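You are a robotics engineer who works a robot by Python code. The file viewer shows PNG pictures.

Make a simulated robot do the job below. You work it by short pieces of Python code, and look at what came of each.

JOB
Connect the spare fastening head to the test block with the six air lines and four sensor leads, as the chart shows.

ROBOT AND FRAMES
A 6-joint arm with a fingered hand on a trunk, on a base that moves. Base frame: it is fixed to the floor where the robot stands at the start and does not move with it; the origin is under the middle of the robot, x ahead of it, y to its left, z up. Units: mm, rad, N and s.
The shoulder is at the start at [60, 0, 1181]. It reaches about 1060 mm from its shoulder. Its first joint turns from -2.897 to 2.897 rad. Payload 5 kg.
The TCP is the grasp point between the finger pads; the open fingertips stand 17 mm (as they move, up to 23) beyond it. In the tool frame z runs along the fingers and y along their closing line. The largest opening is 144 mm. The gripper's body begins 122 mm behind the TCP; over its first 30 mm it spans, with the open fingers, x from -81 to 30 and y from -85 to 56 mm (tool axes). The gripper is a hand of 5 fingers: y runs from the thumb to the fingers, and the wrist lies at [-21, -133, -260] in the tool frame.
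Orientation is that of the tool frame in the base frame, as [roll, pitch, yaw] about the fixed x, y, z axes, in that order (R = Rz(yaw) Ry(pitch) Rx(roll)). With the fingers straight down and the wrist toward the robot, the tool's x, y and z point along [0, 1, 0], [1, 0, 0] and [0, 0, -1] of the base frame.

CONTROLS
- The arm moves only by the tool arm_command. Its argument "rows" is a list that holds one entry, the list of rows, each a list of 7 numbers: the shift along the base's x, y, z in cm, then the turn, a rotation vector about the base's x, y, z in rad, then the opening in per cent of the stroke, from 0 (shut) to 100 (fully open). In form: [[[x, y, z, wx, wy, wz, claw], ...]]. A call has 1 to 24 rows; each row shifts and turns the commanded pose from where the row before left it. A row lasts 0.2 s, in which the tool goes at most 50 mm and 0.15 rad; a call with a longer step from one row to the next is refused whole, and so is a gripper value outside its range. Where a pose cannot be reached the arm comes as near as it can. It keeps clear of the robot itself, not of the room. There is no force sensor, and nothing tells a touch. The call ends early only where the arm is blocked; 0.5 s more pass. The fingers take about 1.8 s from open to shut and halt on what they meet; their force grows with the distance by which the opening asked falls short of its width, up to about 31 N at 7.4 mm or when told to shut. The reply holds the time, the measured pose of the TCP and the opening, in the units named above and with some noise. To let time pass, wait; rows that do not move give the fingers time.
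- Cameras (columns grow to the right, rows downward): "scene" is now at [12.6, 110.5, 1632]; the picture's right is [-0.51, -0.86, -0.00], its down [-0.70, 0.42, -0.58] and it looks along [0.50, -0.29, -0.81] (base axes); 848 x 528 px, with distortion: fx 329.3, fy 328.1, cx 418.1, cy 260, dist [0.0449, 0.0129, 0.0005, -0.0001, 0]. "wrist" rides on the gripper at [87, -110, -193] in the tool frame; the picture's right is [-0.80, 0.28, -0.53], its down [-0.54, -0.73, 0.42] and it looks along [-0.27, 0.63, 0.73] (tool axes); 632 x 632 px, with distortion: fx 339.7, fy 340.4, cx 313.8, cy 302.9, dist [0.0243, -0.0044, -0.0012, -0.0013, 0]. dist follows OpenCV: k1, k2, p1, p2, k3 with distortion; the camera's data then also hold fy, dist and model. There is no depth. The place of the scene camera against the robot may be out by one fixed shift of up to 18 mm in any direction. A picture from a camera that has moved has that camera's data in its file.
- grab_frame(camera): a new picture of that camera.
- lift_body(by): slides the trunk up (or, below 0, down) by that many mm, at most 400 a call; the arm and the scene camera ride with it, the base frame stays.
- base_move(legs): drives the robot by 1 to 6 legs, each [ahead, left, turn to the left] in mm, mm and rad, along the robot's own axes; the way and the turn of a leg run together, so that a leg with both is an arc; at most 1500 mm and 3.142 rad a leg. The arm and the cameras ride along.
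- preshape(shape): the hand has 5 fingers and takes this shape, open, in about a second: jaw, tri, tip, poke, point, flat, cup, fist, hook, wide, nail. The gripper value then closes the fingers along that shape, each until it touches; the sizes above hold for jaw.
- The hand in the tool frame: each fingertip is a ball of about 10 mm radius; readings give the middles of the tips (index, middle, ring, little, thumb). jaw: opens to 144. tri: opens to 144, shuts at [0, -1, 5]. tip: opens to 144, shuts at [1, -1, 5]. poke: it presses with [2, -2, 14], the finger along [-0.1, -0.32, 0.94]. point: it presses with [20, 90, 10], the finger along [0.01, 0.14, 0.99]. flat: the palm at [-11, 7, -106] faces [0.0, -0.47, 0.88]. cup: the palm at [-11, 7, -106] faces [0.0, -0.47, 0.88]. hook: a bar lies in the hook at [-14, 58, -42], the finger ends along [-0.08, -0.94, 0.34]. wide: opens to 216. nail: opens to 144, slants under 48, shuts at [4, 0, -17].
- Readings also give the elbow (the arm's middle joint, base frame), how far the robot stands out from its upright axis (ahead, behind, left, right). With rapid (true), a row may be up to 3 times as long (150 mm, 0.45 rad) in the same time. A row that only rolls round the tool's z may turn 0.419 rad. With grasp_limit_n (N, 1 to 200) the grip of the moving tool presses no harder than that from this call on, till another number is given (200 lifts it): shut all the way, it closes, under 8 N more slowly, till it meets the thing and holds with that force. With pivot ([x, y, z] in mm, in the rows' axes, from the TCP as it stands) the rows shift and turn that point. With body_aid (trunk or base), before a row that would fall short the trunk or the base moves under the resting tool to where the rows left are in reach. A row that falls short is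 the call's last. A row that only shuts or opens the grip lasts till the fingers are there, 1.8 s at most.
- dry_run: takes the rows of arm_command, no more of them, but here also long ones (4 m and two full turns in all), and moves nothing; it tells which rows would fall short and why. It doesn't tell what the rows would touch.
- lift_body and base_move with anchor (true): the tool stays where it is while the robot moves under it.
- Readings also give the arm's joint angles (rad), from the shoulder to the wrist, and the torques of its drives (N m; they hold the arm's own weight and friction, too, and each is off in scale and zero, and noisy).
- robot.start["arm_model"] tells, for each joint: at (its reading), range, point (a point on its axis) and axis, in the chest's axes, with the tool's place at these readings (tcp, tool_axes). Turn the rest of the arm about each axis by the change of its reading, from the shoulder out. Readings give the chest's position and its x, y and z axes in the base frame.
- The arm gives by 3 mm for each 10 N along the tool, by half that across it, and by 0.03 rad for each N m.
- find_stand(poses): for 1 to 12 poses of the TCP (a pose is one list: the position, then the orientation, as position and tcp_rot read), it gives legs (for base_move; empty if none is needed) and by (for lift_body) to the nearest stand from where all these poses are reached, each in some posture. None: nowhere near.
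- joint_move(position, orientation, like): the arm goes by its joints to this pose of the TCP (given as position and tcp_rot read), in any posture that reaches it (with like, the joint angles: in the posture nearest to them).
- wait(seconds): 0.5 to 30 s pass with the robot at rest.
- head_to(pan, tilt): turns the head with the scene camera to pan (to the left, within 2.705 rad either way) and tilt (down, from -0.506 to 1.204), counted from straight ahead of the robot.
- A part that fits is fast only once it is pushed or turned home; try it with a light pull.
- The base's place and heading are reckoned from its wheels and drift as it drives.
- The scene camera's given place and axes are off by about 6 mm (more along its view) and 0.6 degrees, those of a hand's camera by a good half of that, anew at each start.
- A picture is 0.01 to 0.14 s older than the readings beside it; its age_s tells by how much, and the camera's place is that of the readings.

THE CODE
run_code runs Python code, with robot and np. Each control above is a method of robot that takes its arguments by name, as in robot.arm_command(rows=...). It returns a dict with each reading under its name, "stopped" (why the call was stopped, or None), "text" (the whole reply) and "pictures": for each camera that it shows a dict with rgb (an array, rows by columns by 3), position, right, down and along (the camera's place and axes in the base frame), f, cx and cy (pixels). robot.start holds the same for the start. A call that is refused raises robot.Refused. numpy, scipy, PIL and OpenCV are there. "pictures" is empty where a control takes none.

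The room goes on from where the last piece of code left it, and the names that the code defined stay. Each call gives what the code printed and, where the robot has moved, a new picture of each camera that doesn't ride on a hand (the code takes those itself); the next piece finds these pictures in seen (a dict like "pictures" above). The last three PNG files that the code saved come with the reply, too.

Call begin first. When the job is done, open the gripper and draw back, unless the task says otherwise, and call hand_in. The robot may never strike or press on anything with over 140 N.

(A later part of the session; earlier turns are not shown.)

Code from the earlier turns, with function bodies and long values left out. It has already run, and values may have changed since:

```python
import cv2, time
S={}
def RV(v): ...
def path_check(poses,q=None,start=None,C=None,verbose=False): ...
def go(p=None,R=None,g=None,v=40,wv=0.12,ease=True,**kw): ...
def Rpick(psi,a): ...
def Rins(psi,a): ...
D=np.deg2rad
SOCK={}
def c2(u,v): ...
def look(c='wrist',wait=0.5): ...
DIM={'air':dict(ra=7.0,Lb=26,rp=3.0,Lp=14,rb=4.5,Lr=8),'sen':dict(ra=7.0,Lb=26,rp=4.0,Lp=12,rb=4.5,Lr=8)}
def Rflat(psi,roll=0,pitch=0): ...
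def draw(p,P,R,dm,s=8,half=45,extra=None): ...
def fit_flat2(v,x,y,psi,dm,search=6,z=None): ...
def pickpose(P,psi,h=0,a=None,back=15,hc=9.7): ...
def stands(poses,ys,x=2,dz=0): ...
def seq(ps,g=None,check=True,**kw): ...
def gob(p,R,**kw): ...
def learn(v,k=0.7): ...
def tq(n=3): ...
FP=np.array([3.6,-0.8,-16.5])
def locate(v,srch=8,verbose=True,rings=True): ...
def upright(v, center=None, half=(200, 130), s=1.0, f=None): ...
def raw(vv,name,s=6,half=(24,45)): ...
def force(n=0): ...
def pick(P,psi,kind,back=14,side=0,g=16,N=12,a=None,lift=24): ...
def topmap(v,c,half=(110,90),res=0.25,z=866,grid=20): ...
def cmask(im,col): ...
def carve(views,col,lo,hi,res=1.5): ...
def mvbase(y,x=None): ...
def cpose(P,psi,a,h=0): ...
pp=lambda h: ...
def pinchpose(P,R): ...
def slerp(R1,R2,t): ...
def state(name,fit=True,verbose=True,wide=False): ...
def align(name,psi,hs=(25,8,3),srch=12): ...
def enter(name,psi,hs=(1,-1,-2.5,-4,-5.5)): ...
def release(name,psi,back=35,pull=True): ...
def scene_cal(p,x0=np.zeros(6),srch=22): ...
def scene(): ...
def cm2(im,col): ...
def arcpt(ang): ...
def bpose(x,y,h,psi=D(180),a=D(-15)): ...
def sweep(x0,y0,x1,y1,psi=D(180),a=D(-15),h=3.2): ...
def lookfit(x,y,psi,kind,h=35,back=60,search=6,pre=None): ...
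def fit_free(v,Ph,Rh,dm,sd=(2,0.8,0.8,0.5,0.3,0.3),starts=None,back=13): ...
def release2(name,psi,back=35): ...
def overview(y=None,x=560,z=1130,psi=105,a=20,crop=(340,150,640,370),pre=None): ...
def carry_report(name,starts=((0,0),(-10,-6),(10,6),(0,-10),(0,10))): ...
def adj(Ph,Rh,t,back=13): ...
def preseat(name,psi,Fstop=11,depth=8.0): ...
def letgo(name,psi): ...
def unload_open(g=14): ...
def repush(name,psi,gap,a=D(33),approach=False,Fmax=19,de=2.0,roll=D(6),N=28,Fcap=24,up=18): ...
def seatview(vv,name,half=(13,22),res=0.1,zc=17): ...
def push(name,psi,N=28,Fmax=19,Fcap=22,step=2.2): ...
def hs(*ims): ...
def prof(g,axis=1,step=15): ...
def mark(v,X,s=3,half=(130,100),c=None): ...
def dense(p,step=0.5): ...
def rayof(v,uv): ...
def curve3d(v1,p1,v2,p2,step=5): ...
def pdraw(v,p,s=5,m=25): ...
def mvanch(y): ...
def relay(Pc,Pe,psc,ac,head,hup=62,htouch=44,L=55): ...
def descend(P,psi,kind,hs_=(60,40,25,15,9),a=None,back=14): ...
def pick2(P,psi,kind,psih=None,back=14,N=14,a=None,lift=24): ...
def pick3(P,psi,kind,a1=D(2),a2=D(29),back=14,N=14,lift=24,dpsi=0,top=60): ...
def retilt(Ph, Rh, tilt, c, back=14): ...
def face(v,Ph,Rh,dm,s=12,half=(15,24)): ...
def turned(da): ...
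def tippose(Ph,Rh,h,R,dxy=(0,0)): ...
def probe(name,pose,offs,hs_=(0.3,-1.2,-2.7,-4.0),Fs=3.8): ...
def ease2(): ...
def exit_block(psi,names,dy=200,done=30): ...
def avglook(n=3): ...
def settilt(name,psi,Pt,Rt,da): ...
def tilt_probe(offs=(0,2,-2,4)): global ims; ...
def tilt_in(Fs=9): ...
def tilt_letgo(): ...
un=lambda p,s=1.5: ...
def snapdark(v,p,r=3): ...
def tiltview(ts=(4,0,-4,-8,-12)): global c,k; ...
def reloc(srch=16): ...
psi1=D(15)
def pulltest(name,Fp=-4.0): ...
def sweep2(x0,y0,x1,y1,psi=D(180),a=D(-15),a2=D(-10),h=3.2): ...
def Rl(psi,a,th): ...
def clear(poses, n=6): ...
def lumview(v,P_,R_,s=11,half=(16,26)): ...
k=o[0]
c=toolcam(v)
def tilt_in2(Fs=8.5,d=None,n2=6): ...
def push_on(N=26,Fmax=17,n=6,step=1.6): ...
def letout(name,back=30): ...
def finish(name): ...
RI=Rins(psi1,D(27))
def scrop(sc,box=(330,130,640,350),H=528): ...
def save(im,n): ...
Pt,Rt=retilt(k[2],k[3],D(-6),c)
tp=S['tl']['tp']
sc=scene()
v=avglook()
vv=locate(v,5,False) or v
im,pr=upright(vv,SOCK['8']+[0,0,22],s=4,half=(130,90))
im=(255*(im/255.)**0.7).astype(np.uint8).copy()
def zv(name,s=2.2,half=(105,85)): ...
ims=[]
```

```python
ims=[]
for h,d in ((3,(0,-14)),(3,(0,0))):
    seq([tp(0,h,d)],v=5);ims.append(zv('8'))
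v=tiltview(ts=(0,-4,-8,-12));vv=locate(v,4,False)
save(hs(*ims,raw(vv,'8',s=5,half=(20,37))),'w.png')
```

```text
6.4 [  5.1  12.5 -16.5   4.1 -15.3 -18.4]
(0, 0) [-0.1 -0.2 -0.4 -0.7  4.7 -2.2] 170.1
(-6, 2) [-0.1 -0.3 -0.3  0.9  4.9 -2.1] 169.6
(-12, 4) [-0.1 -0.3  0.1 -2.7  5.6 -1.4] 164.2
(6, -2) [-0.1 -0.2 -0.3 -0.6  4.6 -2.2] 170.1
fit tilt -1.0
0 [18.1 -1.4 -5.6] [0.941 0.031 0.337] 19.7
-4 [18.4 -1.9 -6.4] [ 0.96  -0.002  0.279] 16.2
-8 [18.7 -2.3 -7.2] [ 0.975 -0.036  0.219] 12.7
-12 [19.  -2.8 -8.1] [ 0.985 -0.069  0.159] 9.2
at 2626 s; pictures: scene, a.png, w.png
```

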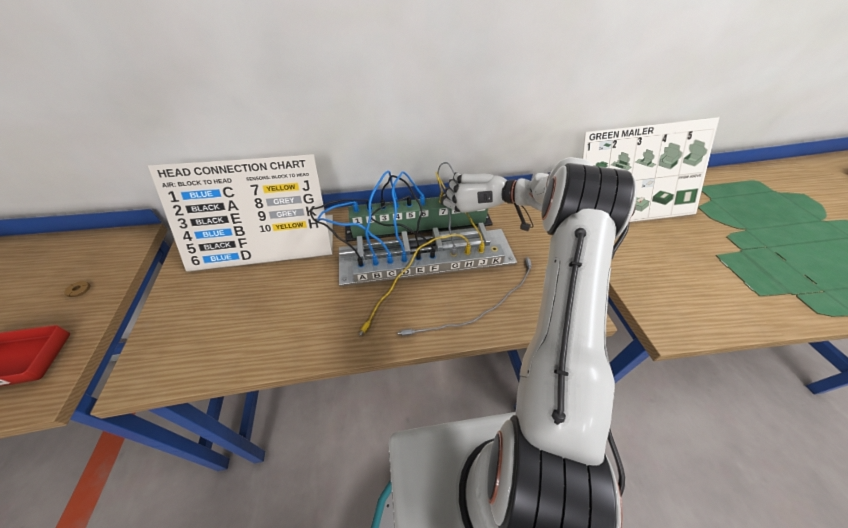

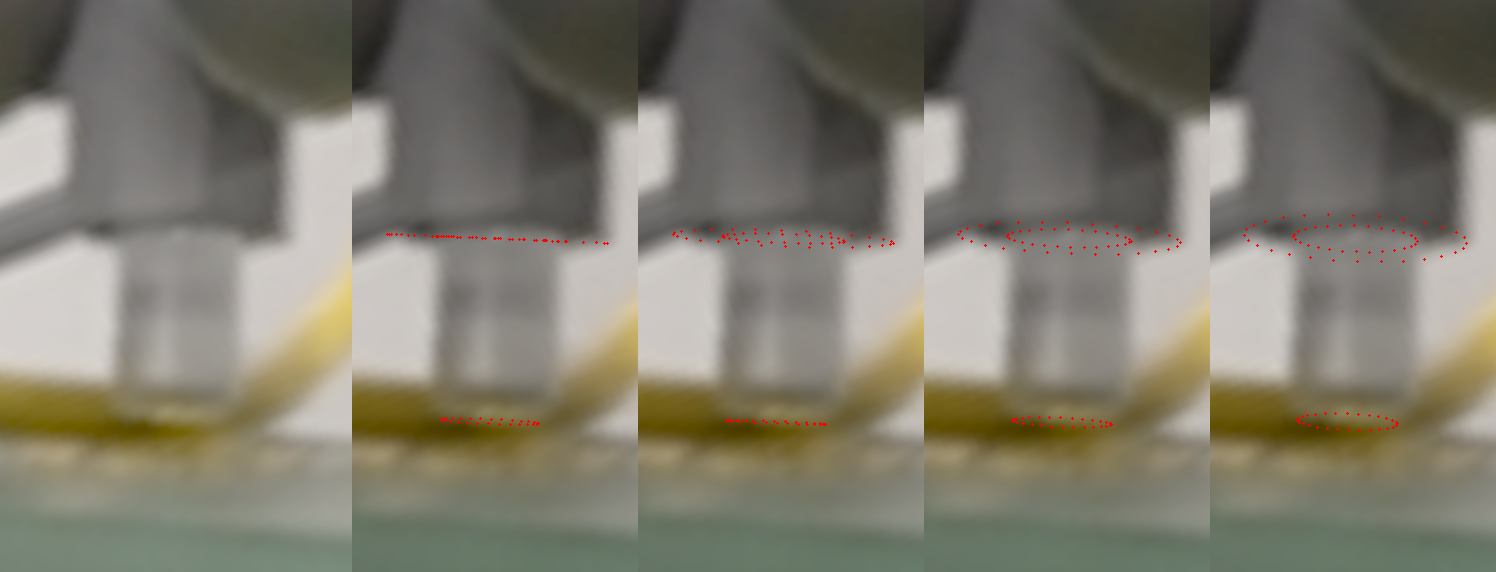

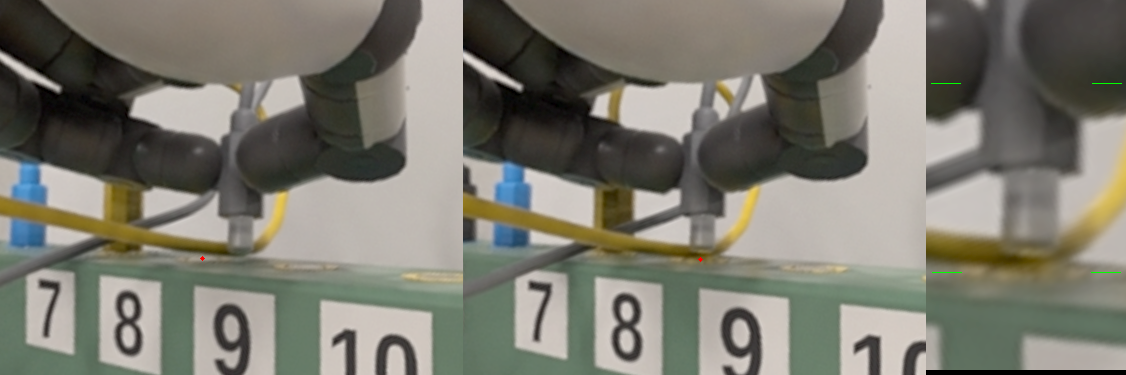

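```python
Pt,Rt=retilt(k[2],k[3],D(-5),c);S['Ph'],S['Rh']=Pt,Rt;settilt('8',psi1,Pt,Rt,D(7));tp=S['tl']['tp']
ims=[]
for h,d in ((14,(0,1)),(1.8,(0,1)),(1.8,(0,-17)),(1.8,(0,0))):
    seq([tp(0,h,d)],v=5);ims.append(zv('8',s=3.4,half=(69,60)))
save(hs(*ims),'a.png')
```

```text
at 2633 s; pictures: scene, a.png
```

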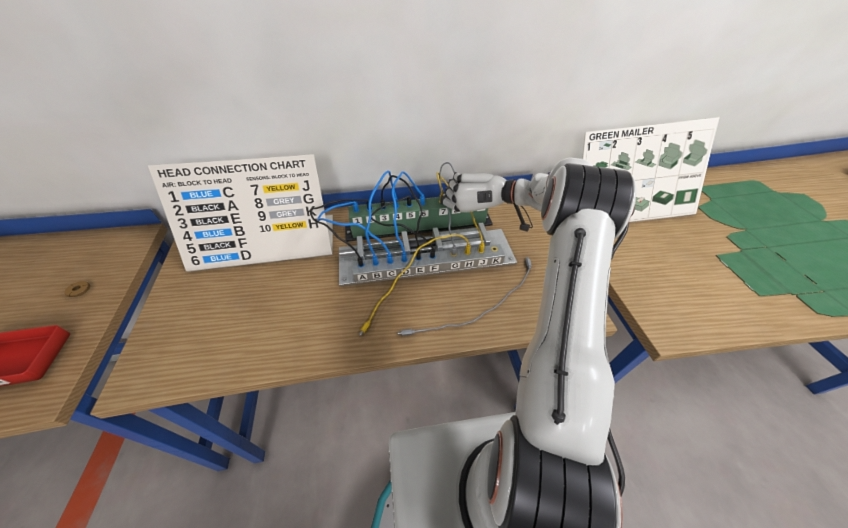

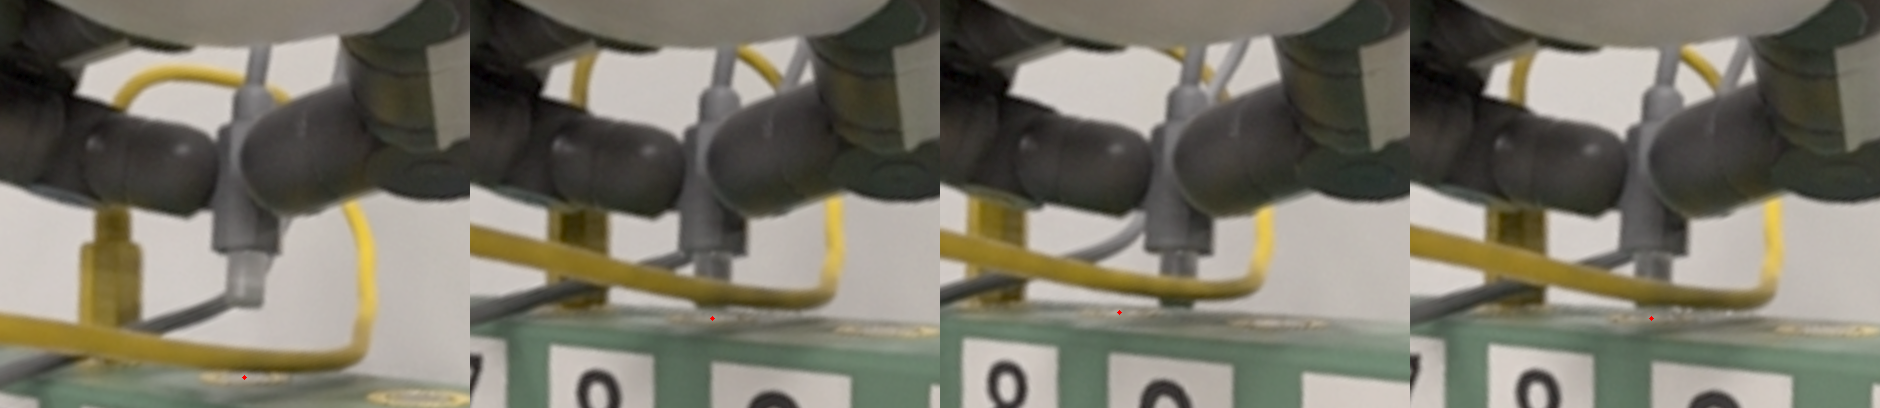

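```python
ims=tilt_probe(offs=(0,2,-2,4));save(hs(*ims),'a.png');print(S['tl']['d'],S['tl']['h'])
```

```text
tip [-0.8 -0.3 14.2] tilt [-6.7 -1.8] F [-10.7   1.6  -3.1] w 6.5
tip [1.5 0.2 4. ] tilt [-6.7 -1.8] F [-11.5   0.9  -3.1] w 6.5
tip [0.1 0.2 2.3] tilt [-6.8 -1.7] F [-10.7   1.6  -2.9] w 6.5
[ 674.269 -676.507  979.299]
[0. 0.] 0.3 tip [-0.  -0.1  0.2] tilt [-6.8 -1.7] F [ 0.   0.5 -0.1] w 6.5
[0. 0.] -1.2 tip [-0.5 -0.2 -1.4] tilt [-6.9 -1.7] F [-0.1  0.1  0.3] w 6.5
[0. 0.] -2.7 tip [-0.4 -0.  -2.5] tilt [-6.8 -1.7] F [-0.1  0.3  1.6] w 6.5
[0. 0.] -4.0 tip [-0.6 -0.3 -4. ] tilt [-6.9 -1.8] F [0.  0.5 2.3] w 5.7
[0. 0.] -4.0
at 2644 s; pictures: scene, a.png
```

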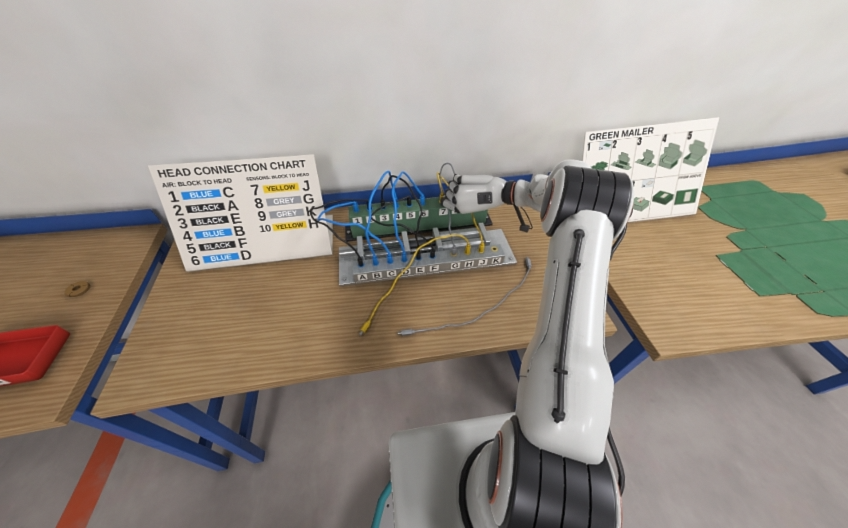

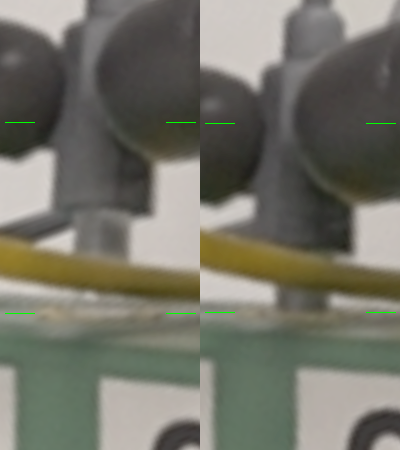

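```python
ims=tilt_in2();save(hs(*ims,zv('8',s=3.4,half=(69,66))),'a.png')
```

```text
2 -4.5 tip [-0.1 -0.1 -4.2] tilt [-4.6 -1.2] F [0.9 0.3 2.8] w 5.7
5 -5.0 tip [ 0.6  0.3 -4.2] tilt [-2.2 -0.6] F [1.8 0.9 2.4] w 5.6
7 -5.5 tip [ 1.1  0.5 -4.4] tilt [0.1 0.1] F [2.4 0.9 2.4] w 5.4
-7.0 [0. 0.] tip [ 0.2 -0.5 -6.1] tilt [0.1 0. ] F [ 1.9 -0.2  3.1] w 5.5
-8.5 [0. 0.] tip [ 0.1 -0.6 -6.3] tilt [ 0.1 -0. ] F [1.9 0.4 3.8] w 5.5
-10.0 [0. 0.] tip [ 0.2 -0.5 -7.3] tilt [ 0.1 -0. ] F [ 1.5 -0.3  6.4] w 5.4
-11.5 [0. 0.] tip [ 0.2 -0.6 -7.8] tilt [ 0.1 -0. ] F [1.1 0.5 7.2] w 5.4
-13.0 [0. 0.] tip [ 0.1 -0.8 -8.6] tilt [ 0.1 -0. ] F [0.4 1.2 9.3] w 5.5
at 2651 s; pictures: scene, a.png
```

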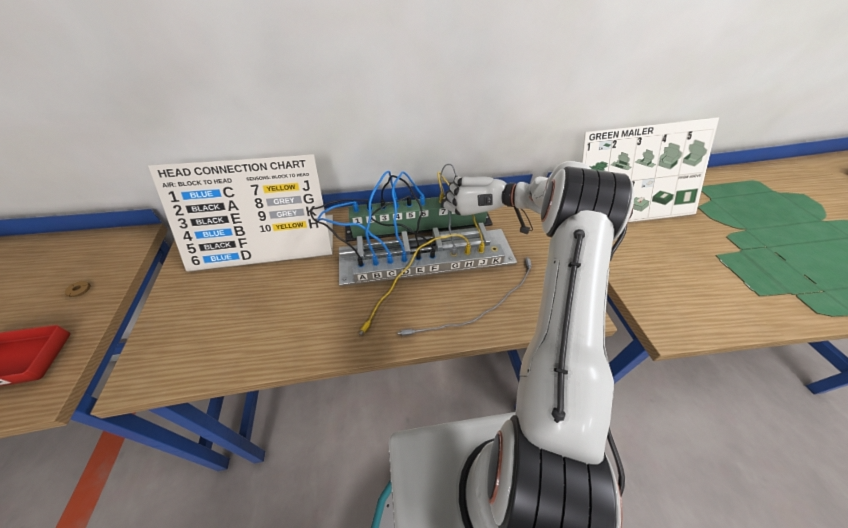

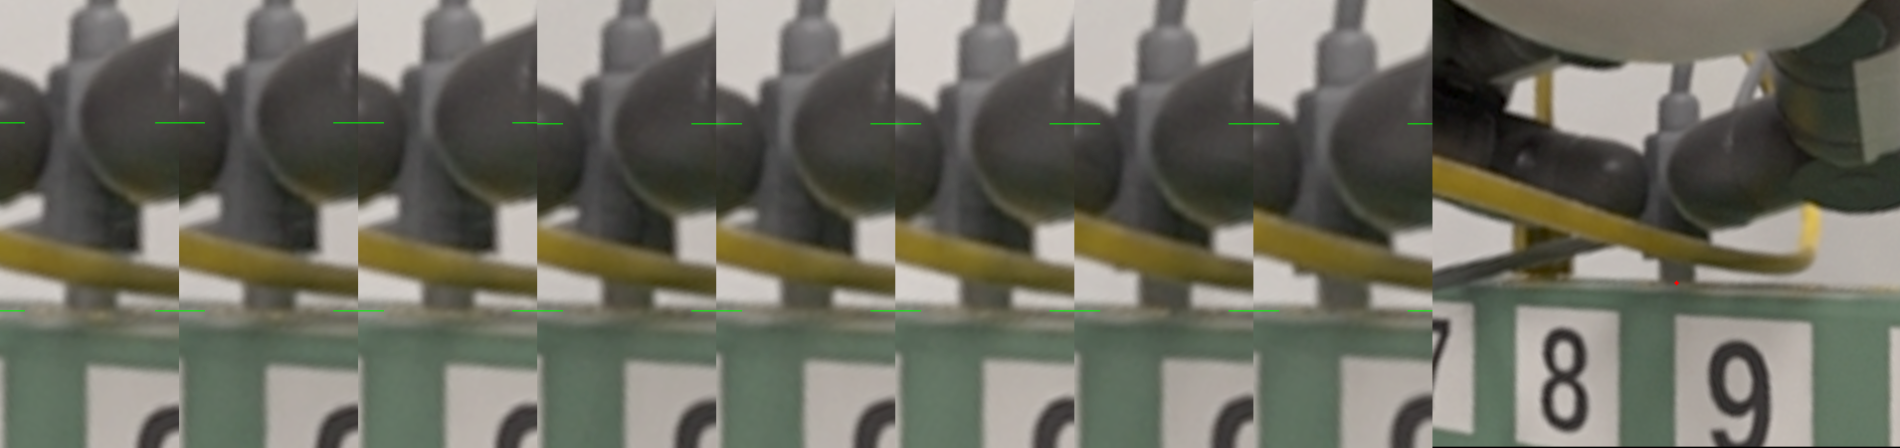

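```python
ims=push_on(N=24,Fmax=17,n=8);save(hs(*ims,zv('8',s=3.4,half=(69,66))),'a.png')
```

```text
-14.6 tip [ -0.2  -0.8 -13.3] tilt [ 0. -0.] F [ 1.3 -1.2  8.6] w 4.8
-16.2 tip [ -0.2  -0.8 -13.5] tilt [ 0.1 -0.1] F [ 0.2 -0.2 12.9] w 4.9
-17.8 tip [ -0.3  -1.  -14.2] tilt [ 0.1 -0.1] F [-0.  -0.4 15.9] w 5.0
-19.4 tip [ -0.2  -1.  -14.3] tilt [ 0.2 -0.1] F [-0.3  0.2 16.9] w 5.2
-21.0 tip [ -1.2  -0.7 -17.8] tilt [-0.2  0.7] F [-1.8  0.4 15.2] w 2.8
-22.6 tip [ -1.1  -0.9 -17.8] tilt [-0.1  0.1] F [-1.  -0.5 17.2] w 2.6
at 2659 s; pictures: scene, a.png
```

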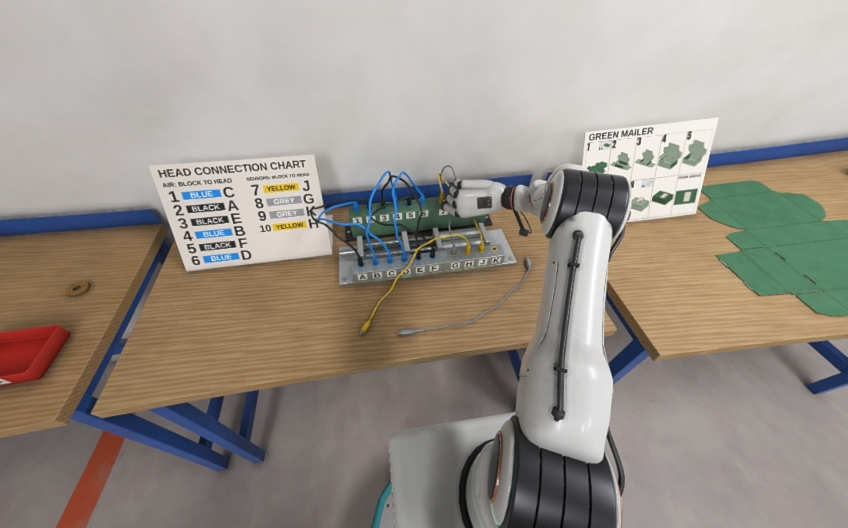

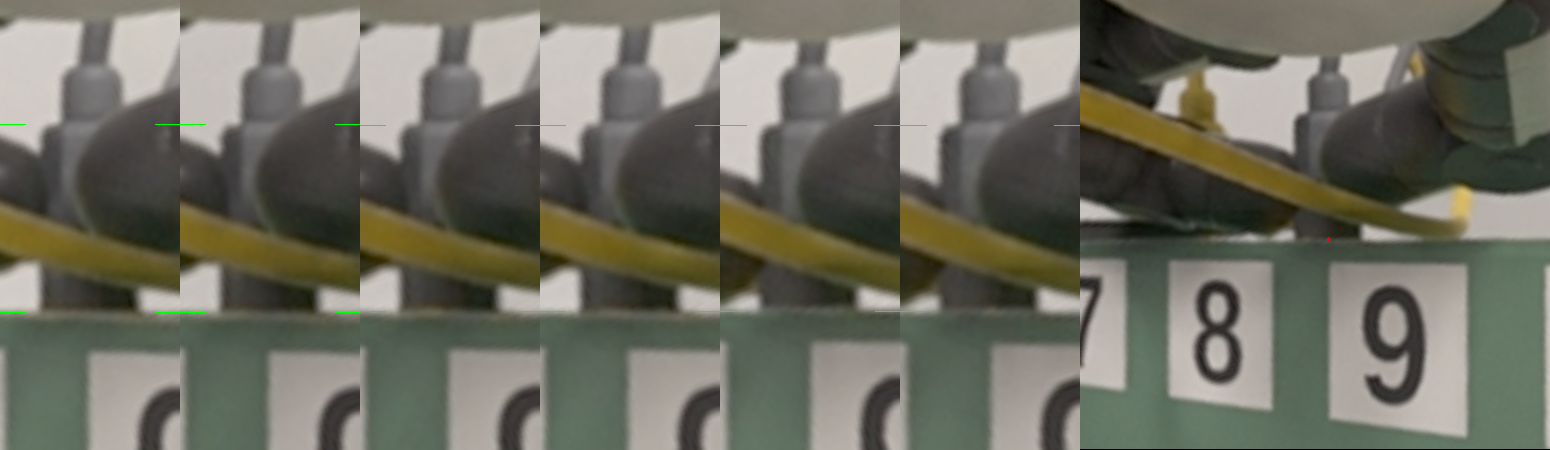

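```python
def finish(name,Fp=-3.5):
    T=S['tl'];h0=T['h'];e=np.array([np.cos(psi1),np.sin(psi1),0])
    S['rp']=dict(gp=lambda back=0,dz=0:(lambda p,R:(p-back*e,R))(*T['tp'](T['da'],h0+dz,T['d'])),dz=0,dxy=np.zeros(2),F=T['F'])
    ims=pulltest(name,Fp);letout(name);return ims
ims=finish('8',-2.2);v=look();sc=scene()
save(hs(*ims,upright(v,s=1.0,half=(300,220))[0],scrop(sc,(400,120,620,280),440)),'w.png')
```

```text
pull 5 13.5; pull 9.2 5.6; pull 11.3 3.2; pull 12.7 1.6; pull 13.7 -1.0; pull 14.3 -1.9; now -1.0
at 2669 s; pictures: scene, w.png
```

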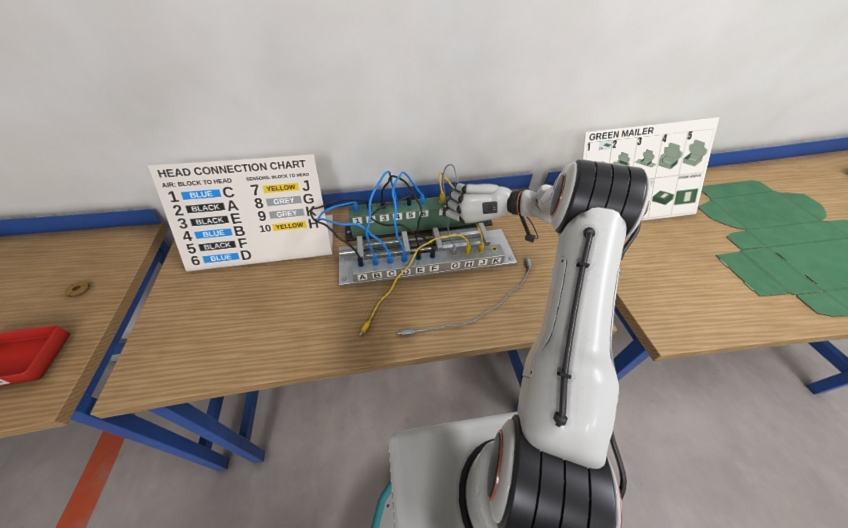

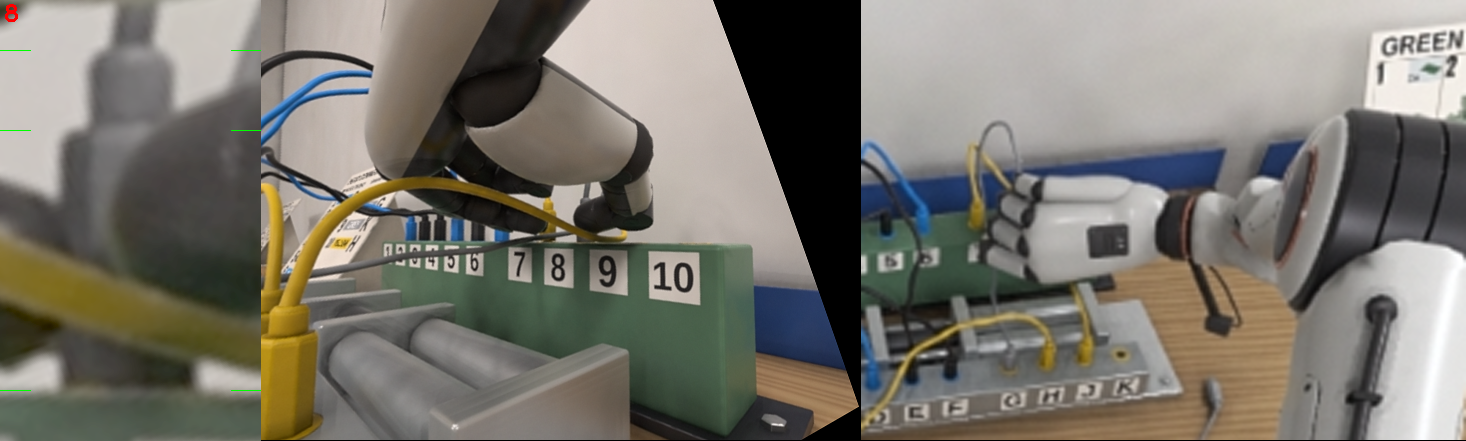

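```python
p0=S['pc'].copy();R0=S['Rc'].copy()
seq([(p0+[-8,-5,30],R0),(p0+[-20,-45,60],R0)],v=10);v1=look();vv=locate(v1,5,False);i0=[seatview(vv,n) for n in '78'] if vv else []
seq([(p0+[-110,-150,130],R0)],v=20);v=look();sc=scene()
save(hs(*i0,upright(v,(790,-540,990),s=1.5,half=(200,147))[0],scrop(sc,(400,140,560,280),440)),'w.png')
```

```text
at 2676 s; pictures: scene, w.png
```

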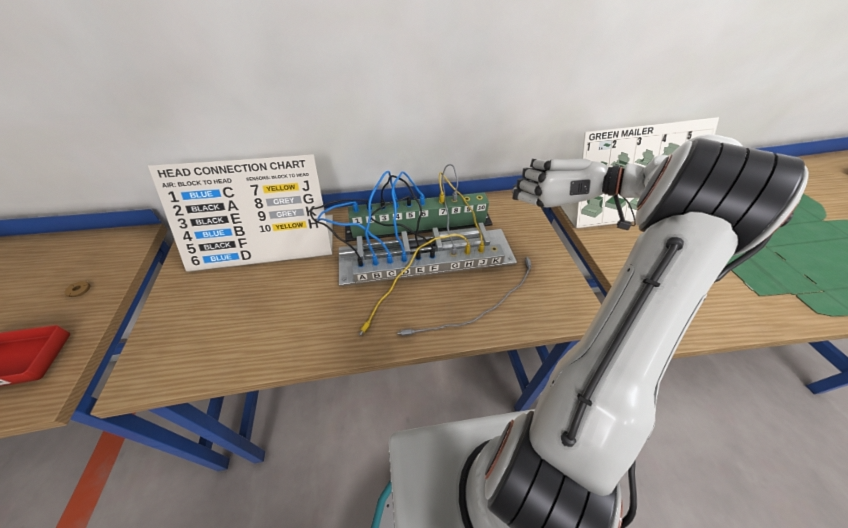

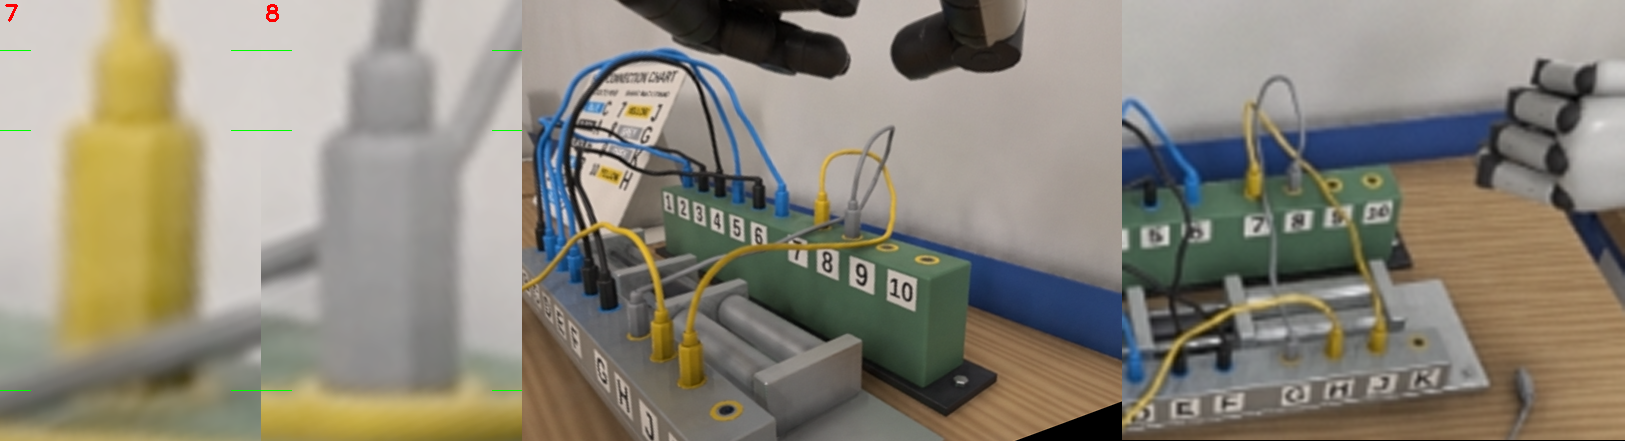

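```python
ps=[pinchpose([580,-680,1060],RI),bpose(560,-660,90,D(180),D(-20))]
print(path_check(ps+[bpose(588,-655,3,D(180),D(-20)),bpose(440,-690,3,D(180),D(-10))]))
seq(ps,g=2,v=25);v=look();learn(v,1);i0=topmap(v,(580,-670),half=(100,90),res=0.35,z=863)
ok=sweep2(590,-657,445,-690,a=D(-20),a2=D(-8));print(ok)
seq([bpose(470,-640,110,D(165),D(0))],v=20);v=look()
save(hs(i0,topmap(v,(530,-690),half=(110,110),res=0.4)),'t.png')
```

```text
{'q': array([ 0.834,  0.698,  0.   ,  1.815, -2.168, -1.328,  0.652]), 'margin': np.float64(0.69), 'smin': np.float64(102.0), 'err': np.float64(0.0), 'jump': np.float64(0.11)}
12 [ 0.1 -0.6  0.9];7 [-0.3 -0.6  1.2];3.2 [ 0.5 -0.2 -0. ];True
at 2700 s; pictures: scene, t.png
```

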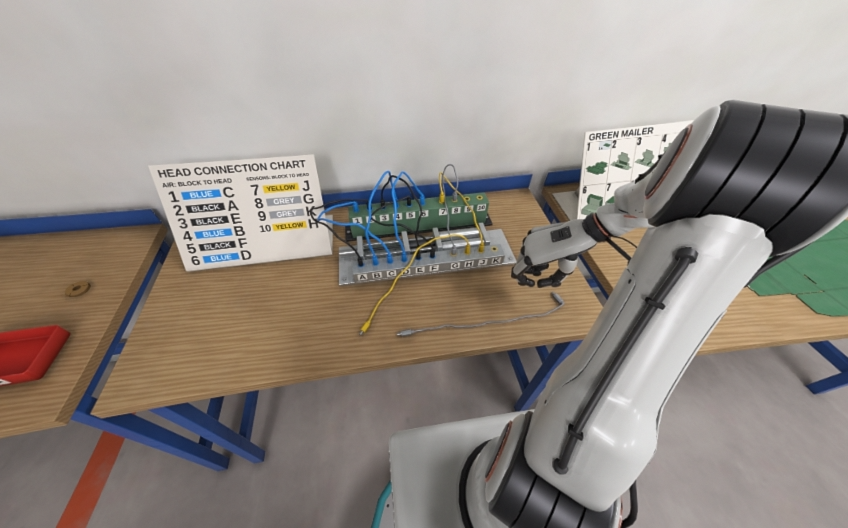

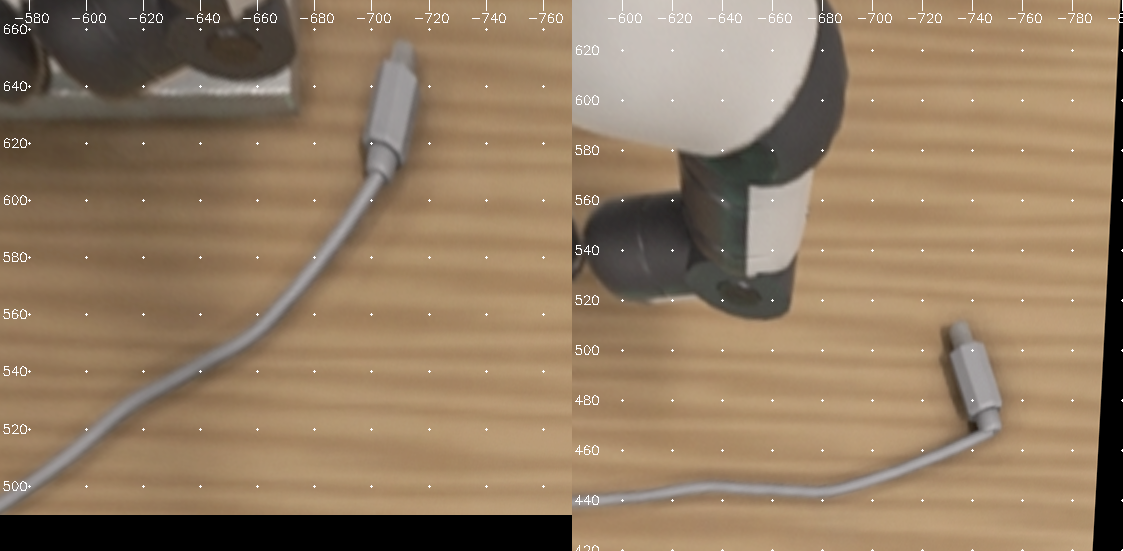

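```python
ps=[pinchpose([440,-480,1020],Rpick(D(190),D(0))),bpose(440,-260,90,D(215),D(0)),bpose(455,-225,50,D(215),D(0))]
print(path_check(ps+[bpose(465,-222,3.5,D(215),D(0)),bpose(548,-175,3.5,D(215),D(0))],verbose=True),clear([bpose(465,-222,3.5,D(215),D(0)),bpose(548,-175,3.5,D(215),D(-8))]))
seq(ps,g=2,v=30);v=look();learn(v,1);i0=topmap(v,(490,-230),half=(100,90),res=0.35);save(hs(i0,v['rgb']),'t.png')
```

```text
[ 0.397  0.261  0.     2.051 -2.142 -1.502  1.146] 0.51 130.9 0.0
[-0.157  0.418  0.     2.007 -2.125 -1.326  1.085] 0.56 125.0 0.0
[-0.221  0.543  0.     1.935 -2.103 -1.244  1.057] 0.63 119.2 0.0
[-0.222  0.661  0.     1.886 -2.097 -1.179  0.984] 0.68 114.6 0.0
[-0.267  0.842  0.     1.534 -2.089 -1.317  1.181] 0.77 101.1 0.0
{'q': array([-0.267,  0.842,  0.   ,  1.534, -2.089, -1.317,  1.181]), 'margin': np.float64(0.48), 'smin': np.float64(101.1), 'err': np.float64(0.0), 'jump': np.float64(0.09)} [-21]
at 2707 s; pictures: scene, t.png
```

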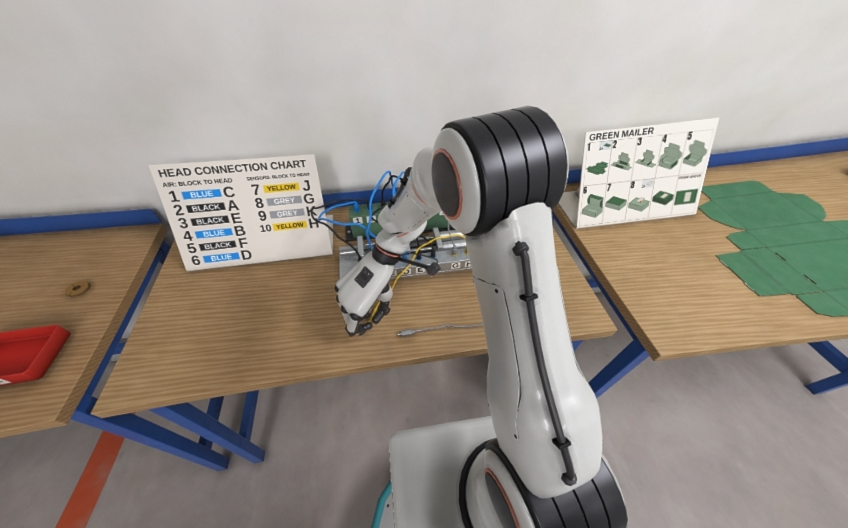

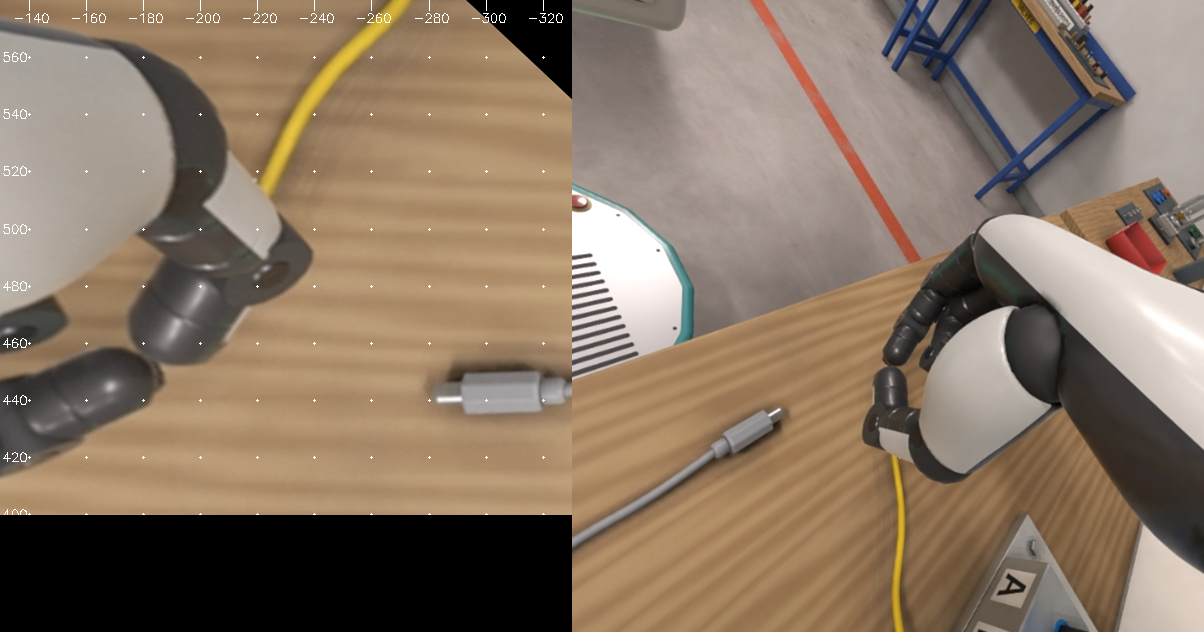

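```python
print(clear([bpose(464,-224,3.5,D(215),D(-5)),bpose(532,-180,3.5,D(215),D(-26))]))
ok=sweep2(464,-224,532,-180,psi=D(215),a=D(-5),a2=D(-26),h=3.8);print(ok)
P,psi,im=lookfit(443,-292,D(91),'sen',h=45,back=35,search=8,pre=[bpose(480,-230,90,D(200),D(-10)),pinchpose([440,-320,990],Rpick(D(140),D(20)))])
save(hs(im,S['lv']['rgb'],topmap(S['lv'],(500,-240),half=(110,100),res=0.35)),'w.png')
```

```text
[52]
12 [0.1 0.3 0.3];7 [ 0.2  0.1 -0.6];3.8 [0.4 0.2 0.2];True
BAD PATH {'q': array([ 0.132,  0.249,  0.   ,  2.677, -0.679, -0.729,  1.125]), 'margin': np.float64(-0.13), 'smin': np.float64(56.8), 'err': np.float64(0.0), 'jump': np.float64(0.16)}
Traceback (most recent call last):
  File "code291", line 3, in <module>
    P,psi,im=lookfit(443,-292,D(91),'sen',h=45,back=35,search=8,pre=[bpose(480,-230,90,D(200),D(-10)),pinchpose([440,-320,990],Rpick(D(140),D(20)))])
             ~~~~~~~^^^^^^^^^^^^^^^^^^^^^^^^^^^^^^^^^^^^^^^^^^^^^^^^^^^^^^^^^^^^^^^^^^^^^^^^^^^^^^^^^^^^^^^^^^^^^^^^^^^^^^^^^^^^^^^^^^^^^^^^^^^^^^^^^
  File "code80", line 4, in lookfit
    seq(ps,g=16,v=30);v=look();learn(v,1);P,psi,sc=fit_flat2(v,x,y,psi,DIM[kind],search=search);print('plug',P,round(np.rad2deg(psi),1),round(sc))
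    ~~~^^^^^^^^^^^^^^
  File "code26", line 5, in seq
    if c['margin']<0.04 or c['err']>1 or c['smin']<20: print('BAD PATH',c);raise RuntimeError('path')
                                                                           ^^^^^^^^^^^^^^^^^^^^^^^^^^
RuntimeError: path
at 2721 s; pictures: scene
```

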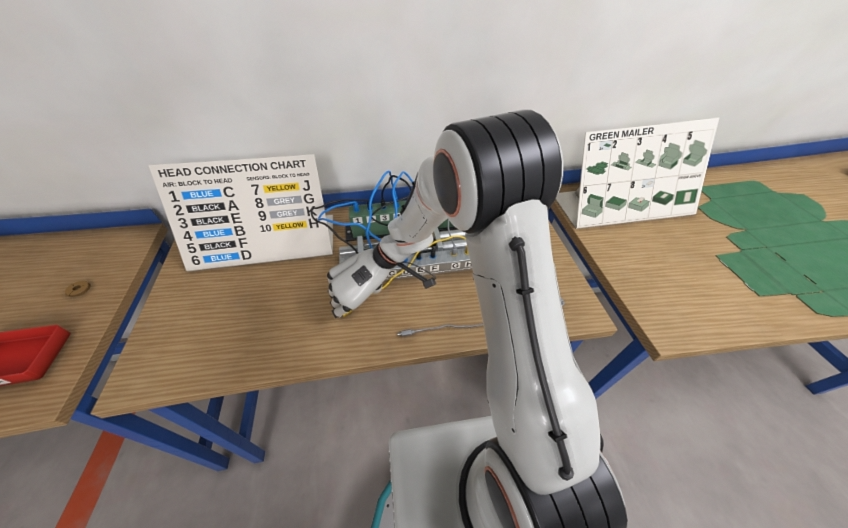

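```python
Pc=np.array([443,-306,867.3]);pq=lambda P,h,psi=D(270),a=D(5):pickpose(P,psi,h,back=0,a=a)
ps=[bpose(490,-200,90,D(225),D(-15)),pq(Pc+[0,30,0],80),pq(Pc+[0,20,0],40)]
print(path_check(ps+[pq(Pc,0),pq(Pc+[-3,210,0],10)],verbose=True),clear(ps))
seq(ps,g=16,v=25);v=look();learn(v,1);P,psi,sc_=fit_flat2(v,443,-292,D(91),DIM['sen'],search=8);print(P,np.rad2deg(psi),sc_)
save(hs(draw(v,P,Rflat(psi),DIM['sen'],s=6,half=40),v['rgb'],topmap(v,(490,-240),half=(110,100),res=0.35)),'w.png')
```

```text
[-0.213  0.473  0.     1.922 -2.01  -1.279  0.776] 0.64 117.8 0.0
[-0.369  0.59   0.     1.76  -2.462 -1.711  0.85 ] 0.4 112.0 0.0
[-0.352  0.658  0.     1.77  -2.512 -1.612  0.784] 0.35 112.6 0.0
[-0.317  0.726  0.     1.781 -2.569 -1.515  0.712] 0.29 113.0 0.0
[-0.638  0.909  0.     1.393 -2.305 -1.713  1.054] 0.56 91.2 0.0
{'q': array([-0.638,  0.909,  0.   ,  1.393, -2.305, -1.713,  1.054]), 'margin': np.float64(0.29), 'smin': np.float64(91.2), 'err': np.float64(0.0), 'jump': np.float64(0.14)} [28, 20]
[ 442.359 -294.717  867.3  ] 90.87424062466248 98.08611723901771
at 2726 s; pictures: scene, w.png
```

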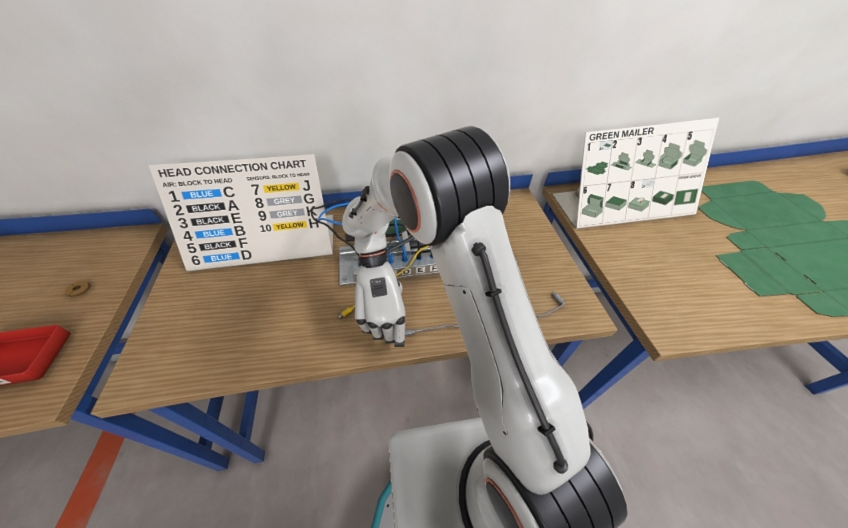

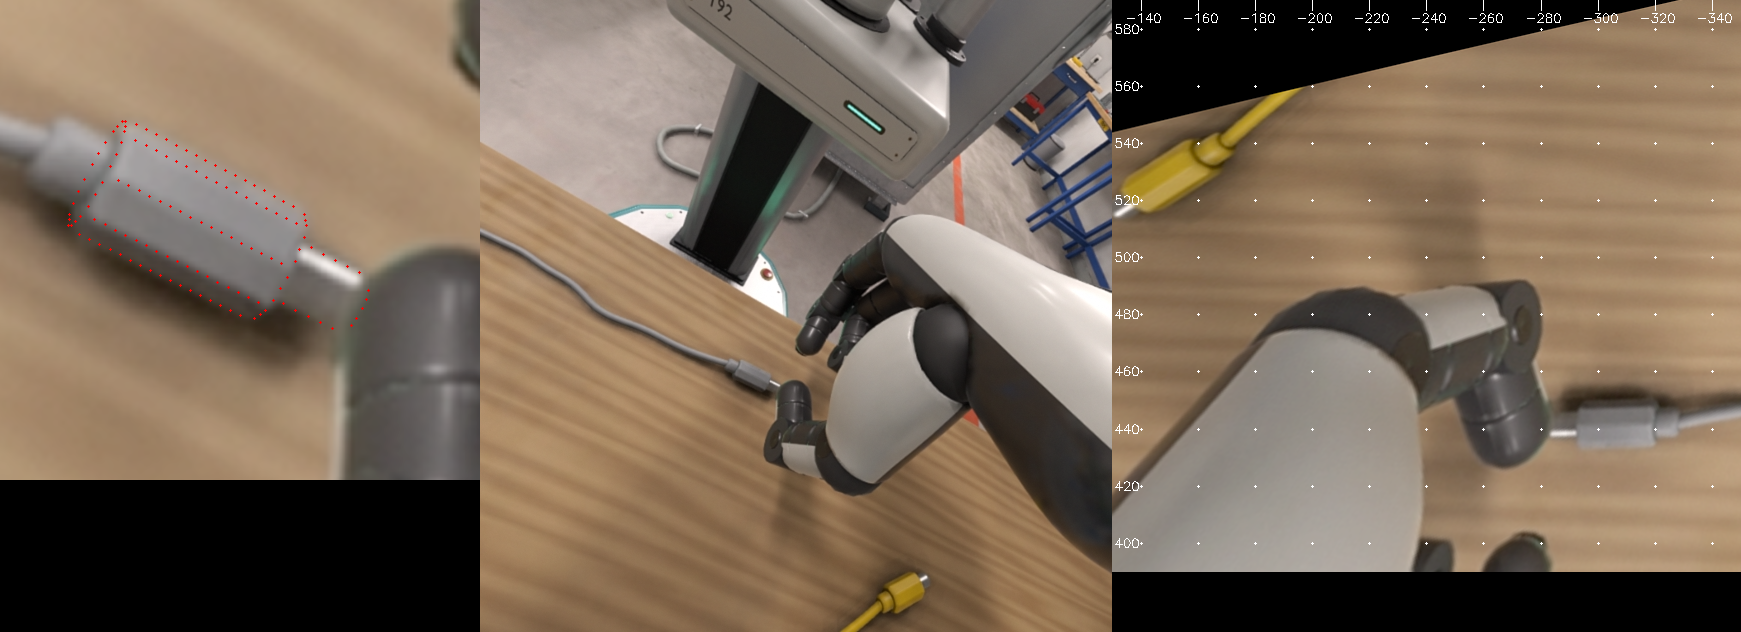

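```python
Pc=P-13*np.array([np.cos(psi),np.sin(psi),0]);ph=psi+np.pi
gob(*pq(Pc,22,ph),v=10);v=look();learn(v,0.8);gob(*pq(Pc,12,ph),v=6);S['t0']=tq(1)
for h in (6,2.5,0.5): gob(*pq(Pc,h,ph),v=4);v=look();print(h,force().round(1),end=';')
go(g=0,grasp_limit_n=7);v=look();print(v['width'],v['tips'][[0,4]].ravel())
gob(*pq(Pc,12,ph),v=5);Pe=np.array([440,-138,867.3])
seq([pq(Pe,12,ph)],v=8);v1=look();learn(v1,0.8);gob(*pq(Pe,0.5,ph),v=4);go(g=16,grasp_limit_n=5);gob(*pq(Pe,60,ph),v=10);v=look();sc=scene()
save(hs(v1['rgb'][:500],topmap(sc,(520,-380),half=(330,150),res=0.6,grid=40)),'t.png')
```

```text
6 [ 0.1  0.  -0.6];2.5 [ 0.5  0.  -0.3];0.5 [-0.1 -0.5  0.3];10.7 [  5.2  13.8 -17.    2.4 -17.3 -17.8]
at 2747 s; pictures: scene, t.png
```

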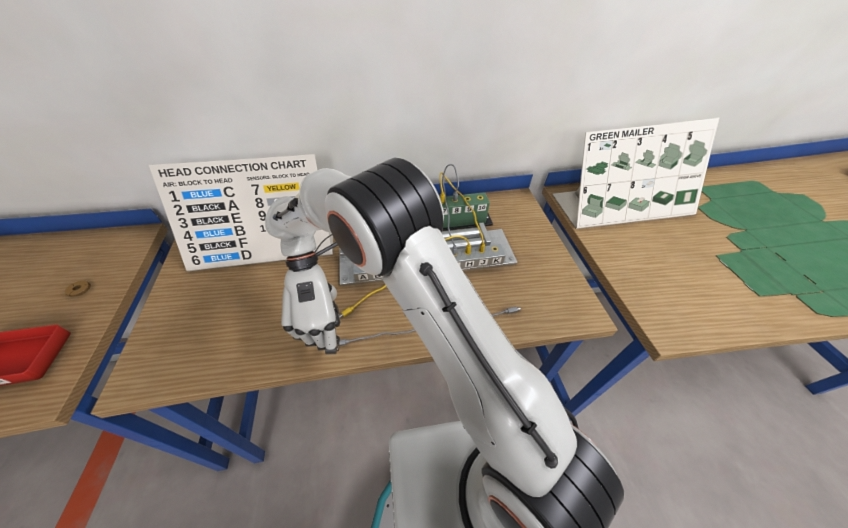

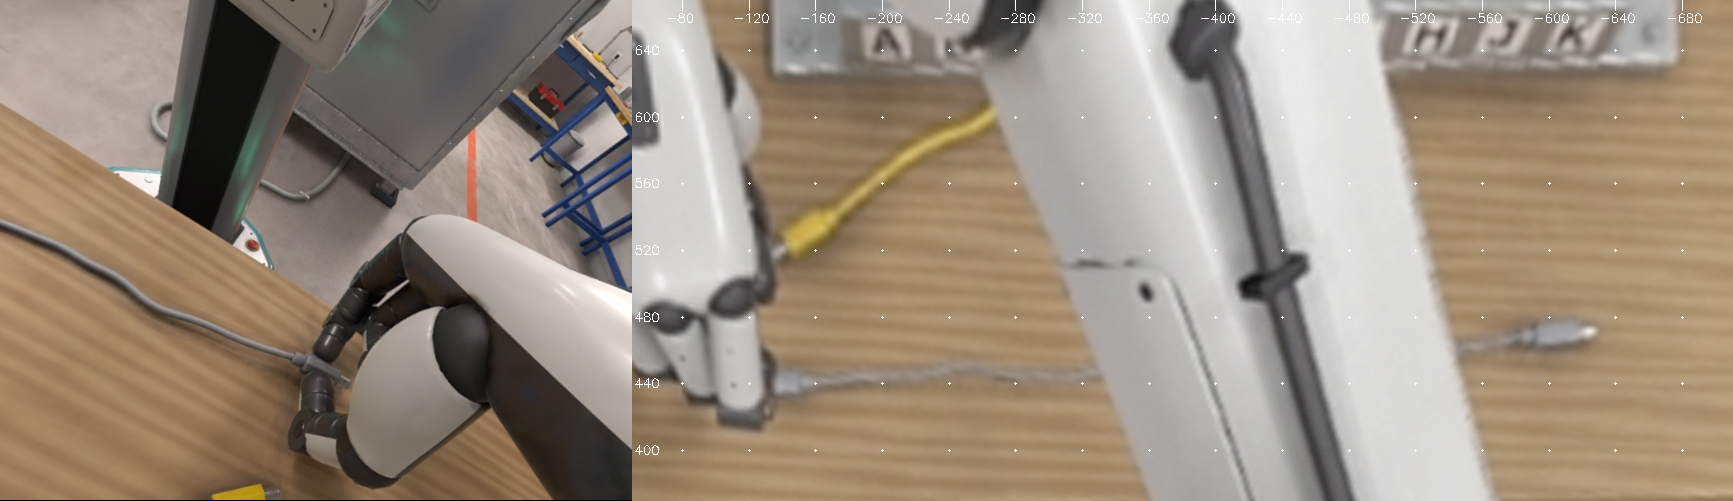

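```python
P=np.array([471,-617,867.3]);ps_=D(275)
pk=[pickpose(P,ps_,60,a=D(5)),pickpose(P,ps_,0,a=D(5)),pickpose(P,ps_,0,a=D(30))]
car=[pinchpose([480,-610,920],Rl(255,30,8)),pinchpose([510,-610,940],Rl(210,30,35)),pinchpose([570,-610,960],RV([0,0,D(12)])@Rl(188,29,68)),pinchpose([650,-608,975],RI),pinchpose([660,-604,925],Rins(psi1,D(29)))]
stands(pk+car,[-560,-620,-680,-740])
```

```text
-560 [(0.11, 114), (0.05, 113), (-0.15, 113), (0.03, 112), (0.39, 119), (0.45, 109), (0.58, 123), (0.65, 120)] [ 0.476  0.753  0.     1.918 -1.262 -1.376 -0.347]
-620 [(0.18, 113), (0.13, 112), (-0.05, 110), (0.11, 110), (0.42, 119), (0.38, 100), (0.5, 121), (0.57, 118)] [ 0.361  0.717  0.     1.999 -1.161 -1.314 -0.418]
-680 [(0.26, 111), (0.21, 110), (0.06, 105), (0.2, 107), (0.44, 118), (0.34, 90), (0.44, 115), (0.51, 113)] [ 0.236  0.692  0.     2.056 -1.046 -1.257 -0.479]
-740 [(0.34, 107), (0.28, 107), (0.16, 98), (0.28, 102), (0.45, 116), (0.32, 80), (0.4, 109), (0.48, 108)] [ 0.103  0.678  0.     2.088 -0.923 -1.203 -0.532]
at 2747 s; pictures: none, as the robot has not moved
```

```python
seq([pinchpose([425,-230,980],Rl(262,8,5))],v=25)
r=mvbase(-745);print(r['stopped'],S['r']['robot x, y, heading'],S['p'])
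ps=[pickpose(P,D(272),75,back=50,a=D(15)),pickpose(P,D(272),35,back=38,a=D(18))];print(clear(ps))
seq(ps,g=16,v=25);v=look();learn(v,1);P,psi,sc_=fit_flat2(v,471,-617,D(275),DIM['sen'],search=14);print(P,np.rad2deg(psi),sc_)
save(hs(draw(v,P,Rflat(psi),DIM['sen'],s=6,half=40),v['rgb'],topmap(v,(470,-600),half=(70,60),res=0.25)),'w.png')
```

```text
[-0.4, -751.8, 0.007]
None [-0.4, -751.8, 0.007] [ 427.9 -547.   962.3]
[8]
[ 469.481 -618.835  867.3  ] 274.589030994402 97.17590280768651
at 2753 s; pictures: scene, w.png
```

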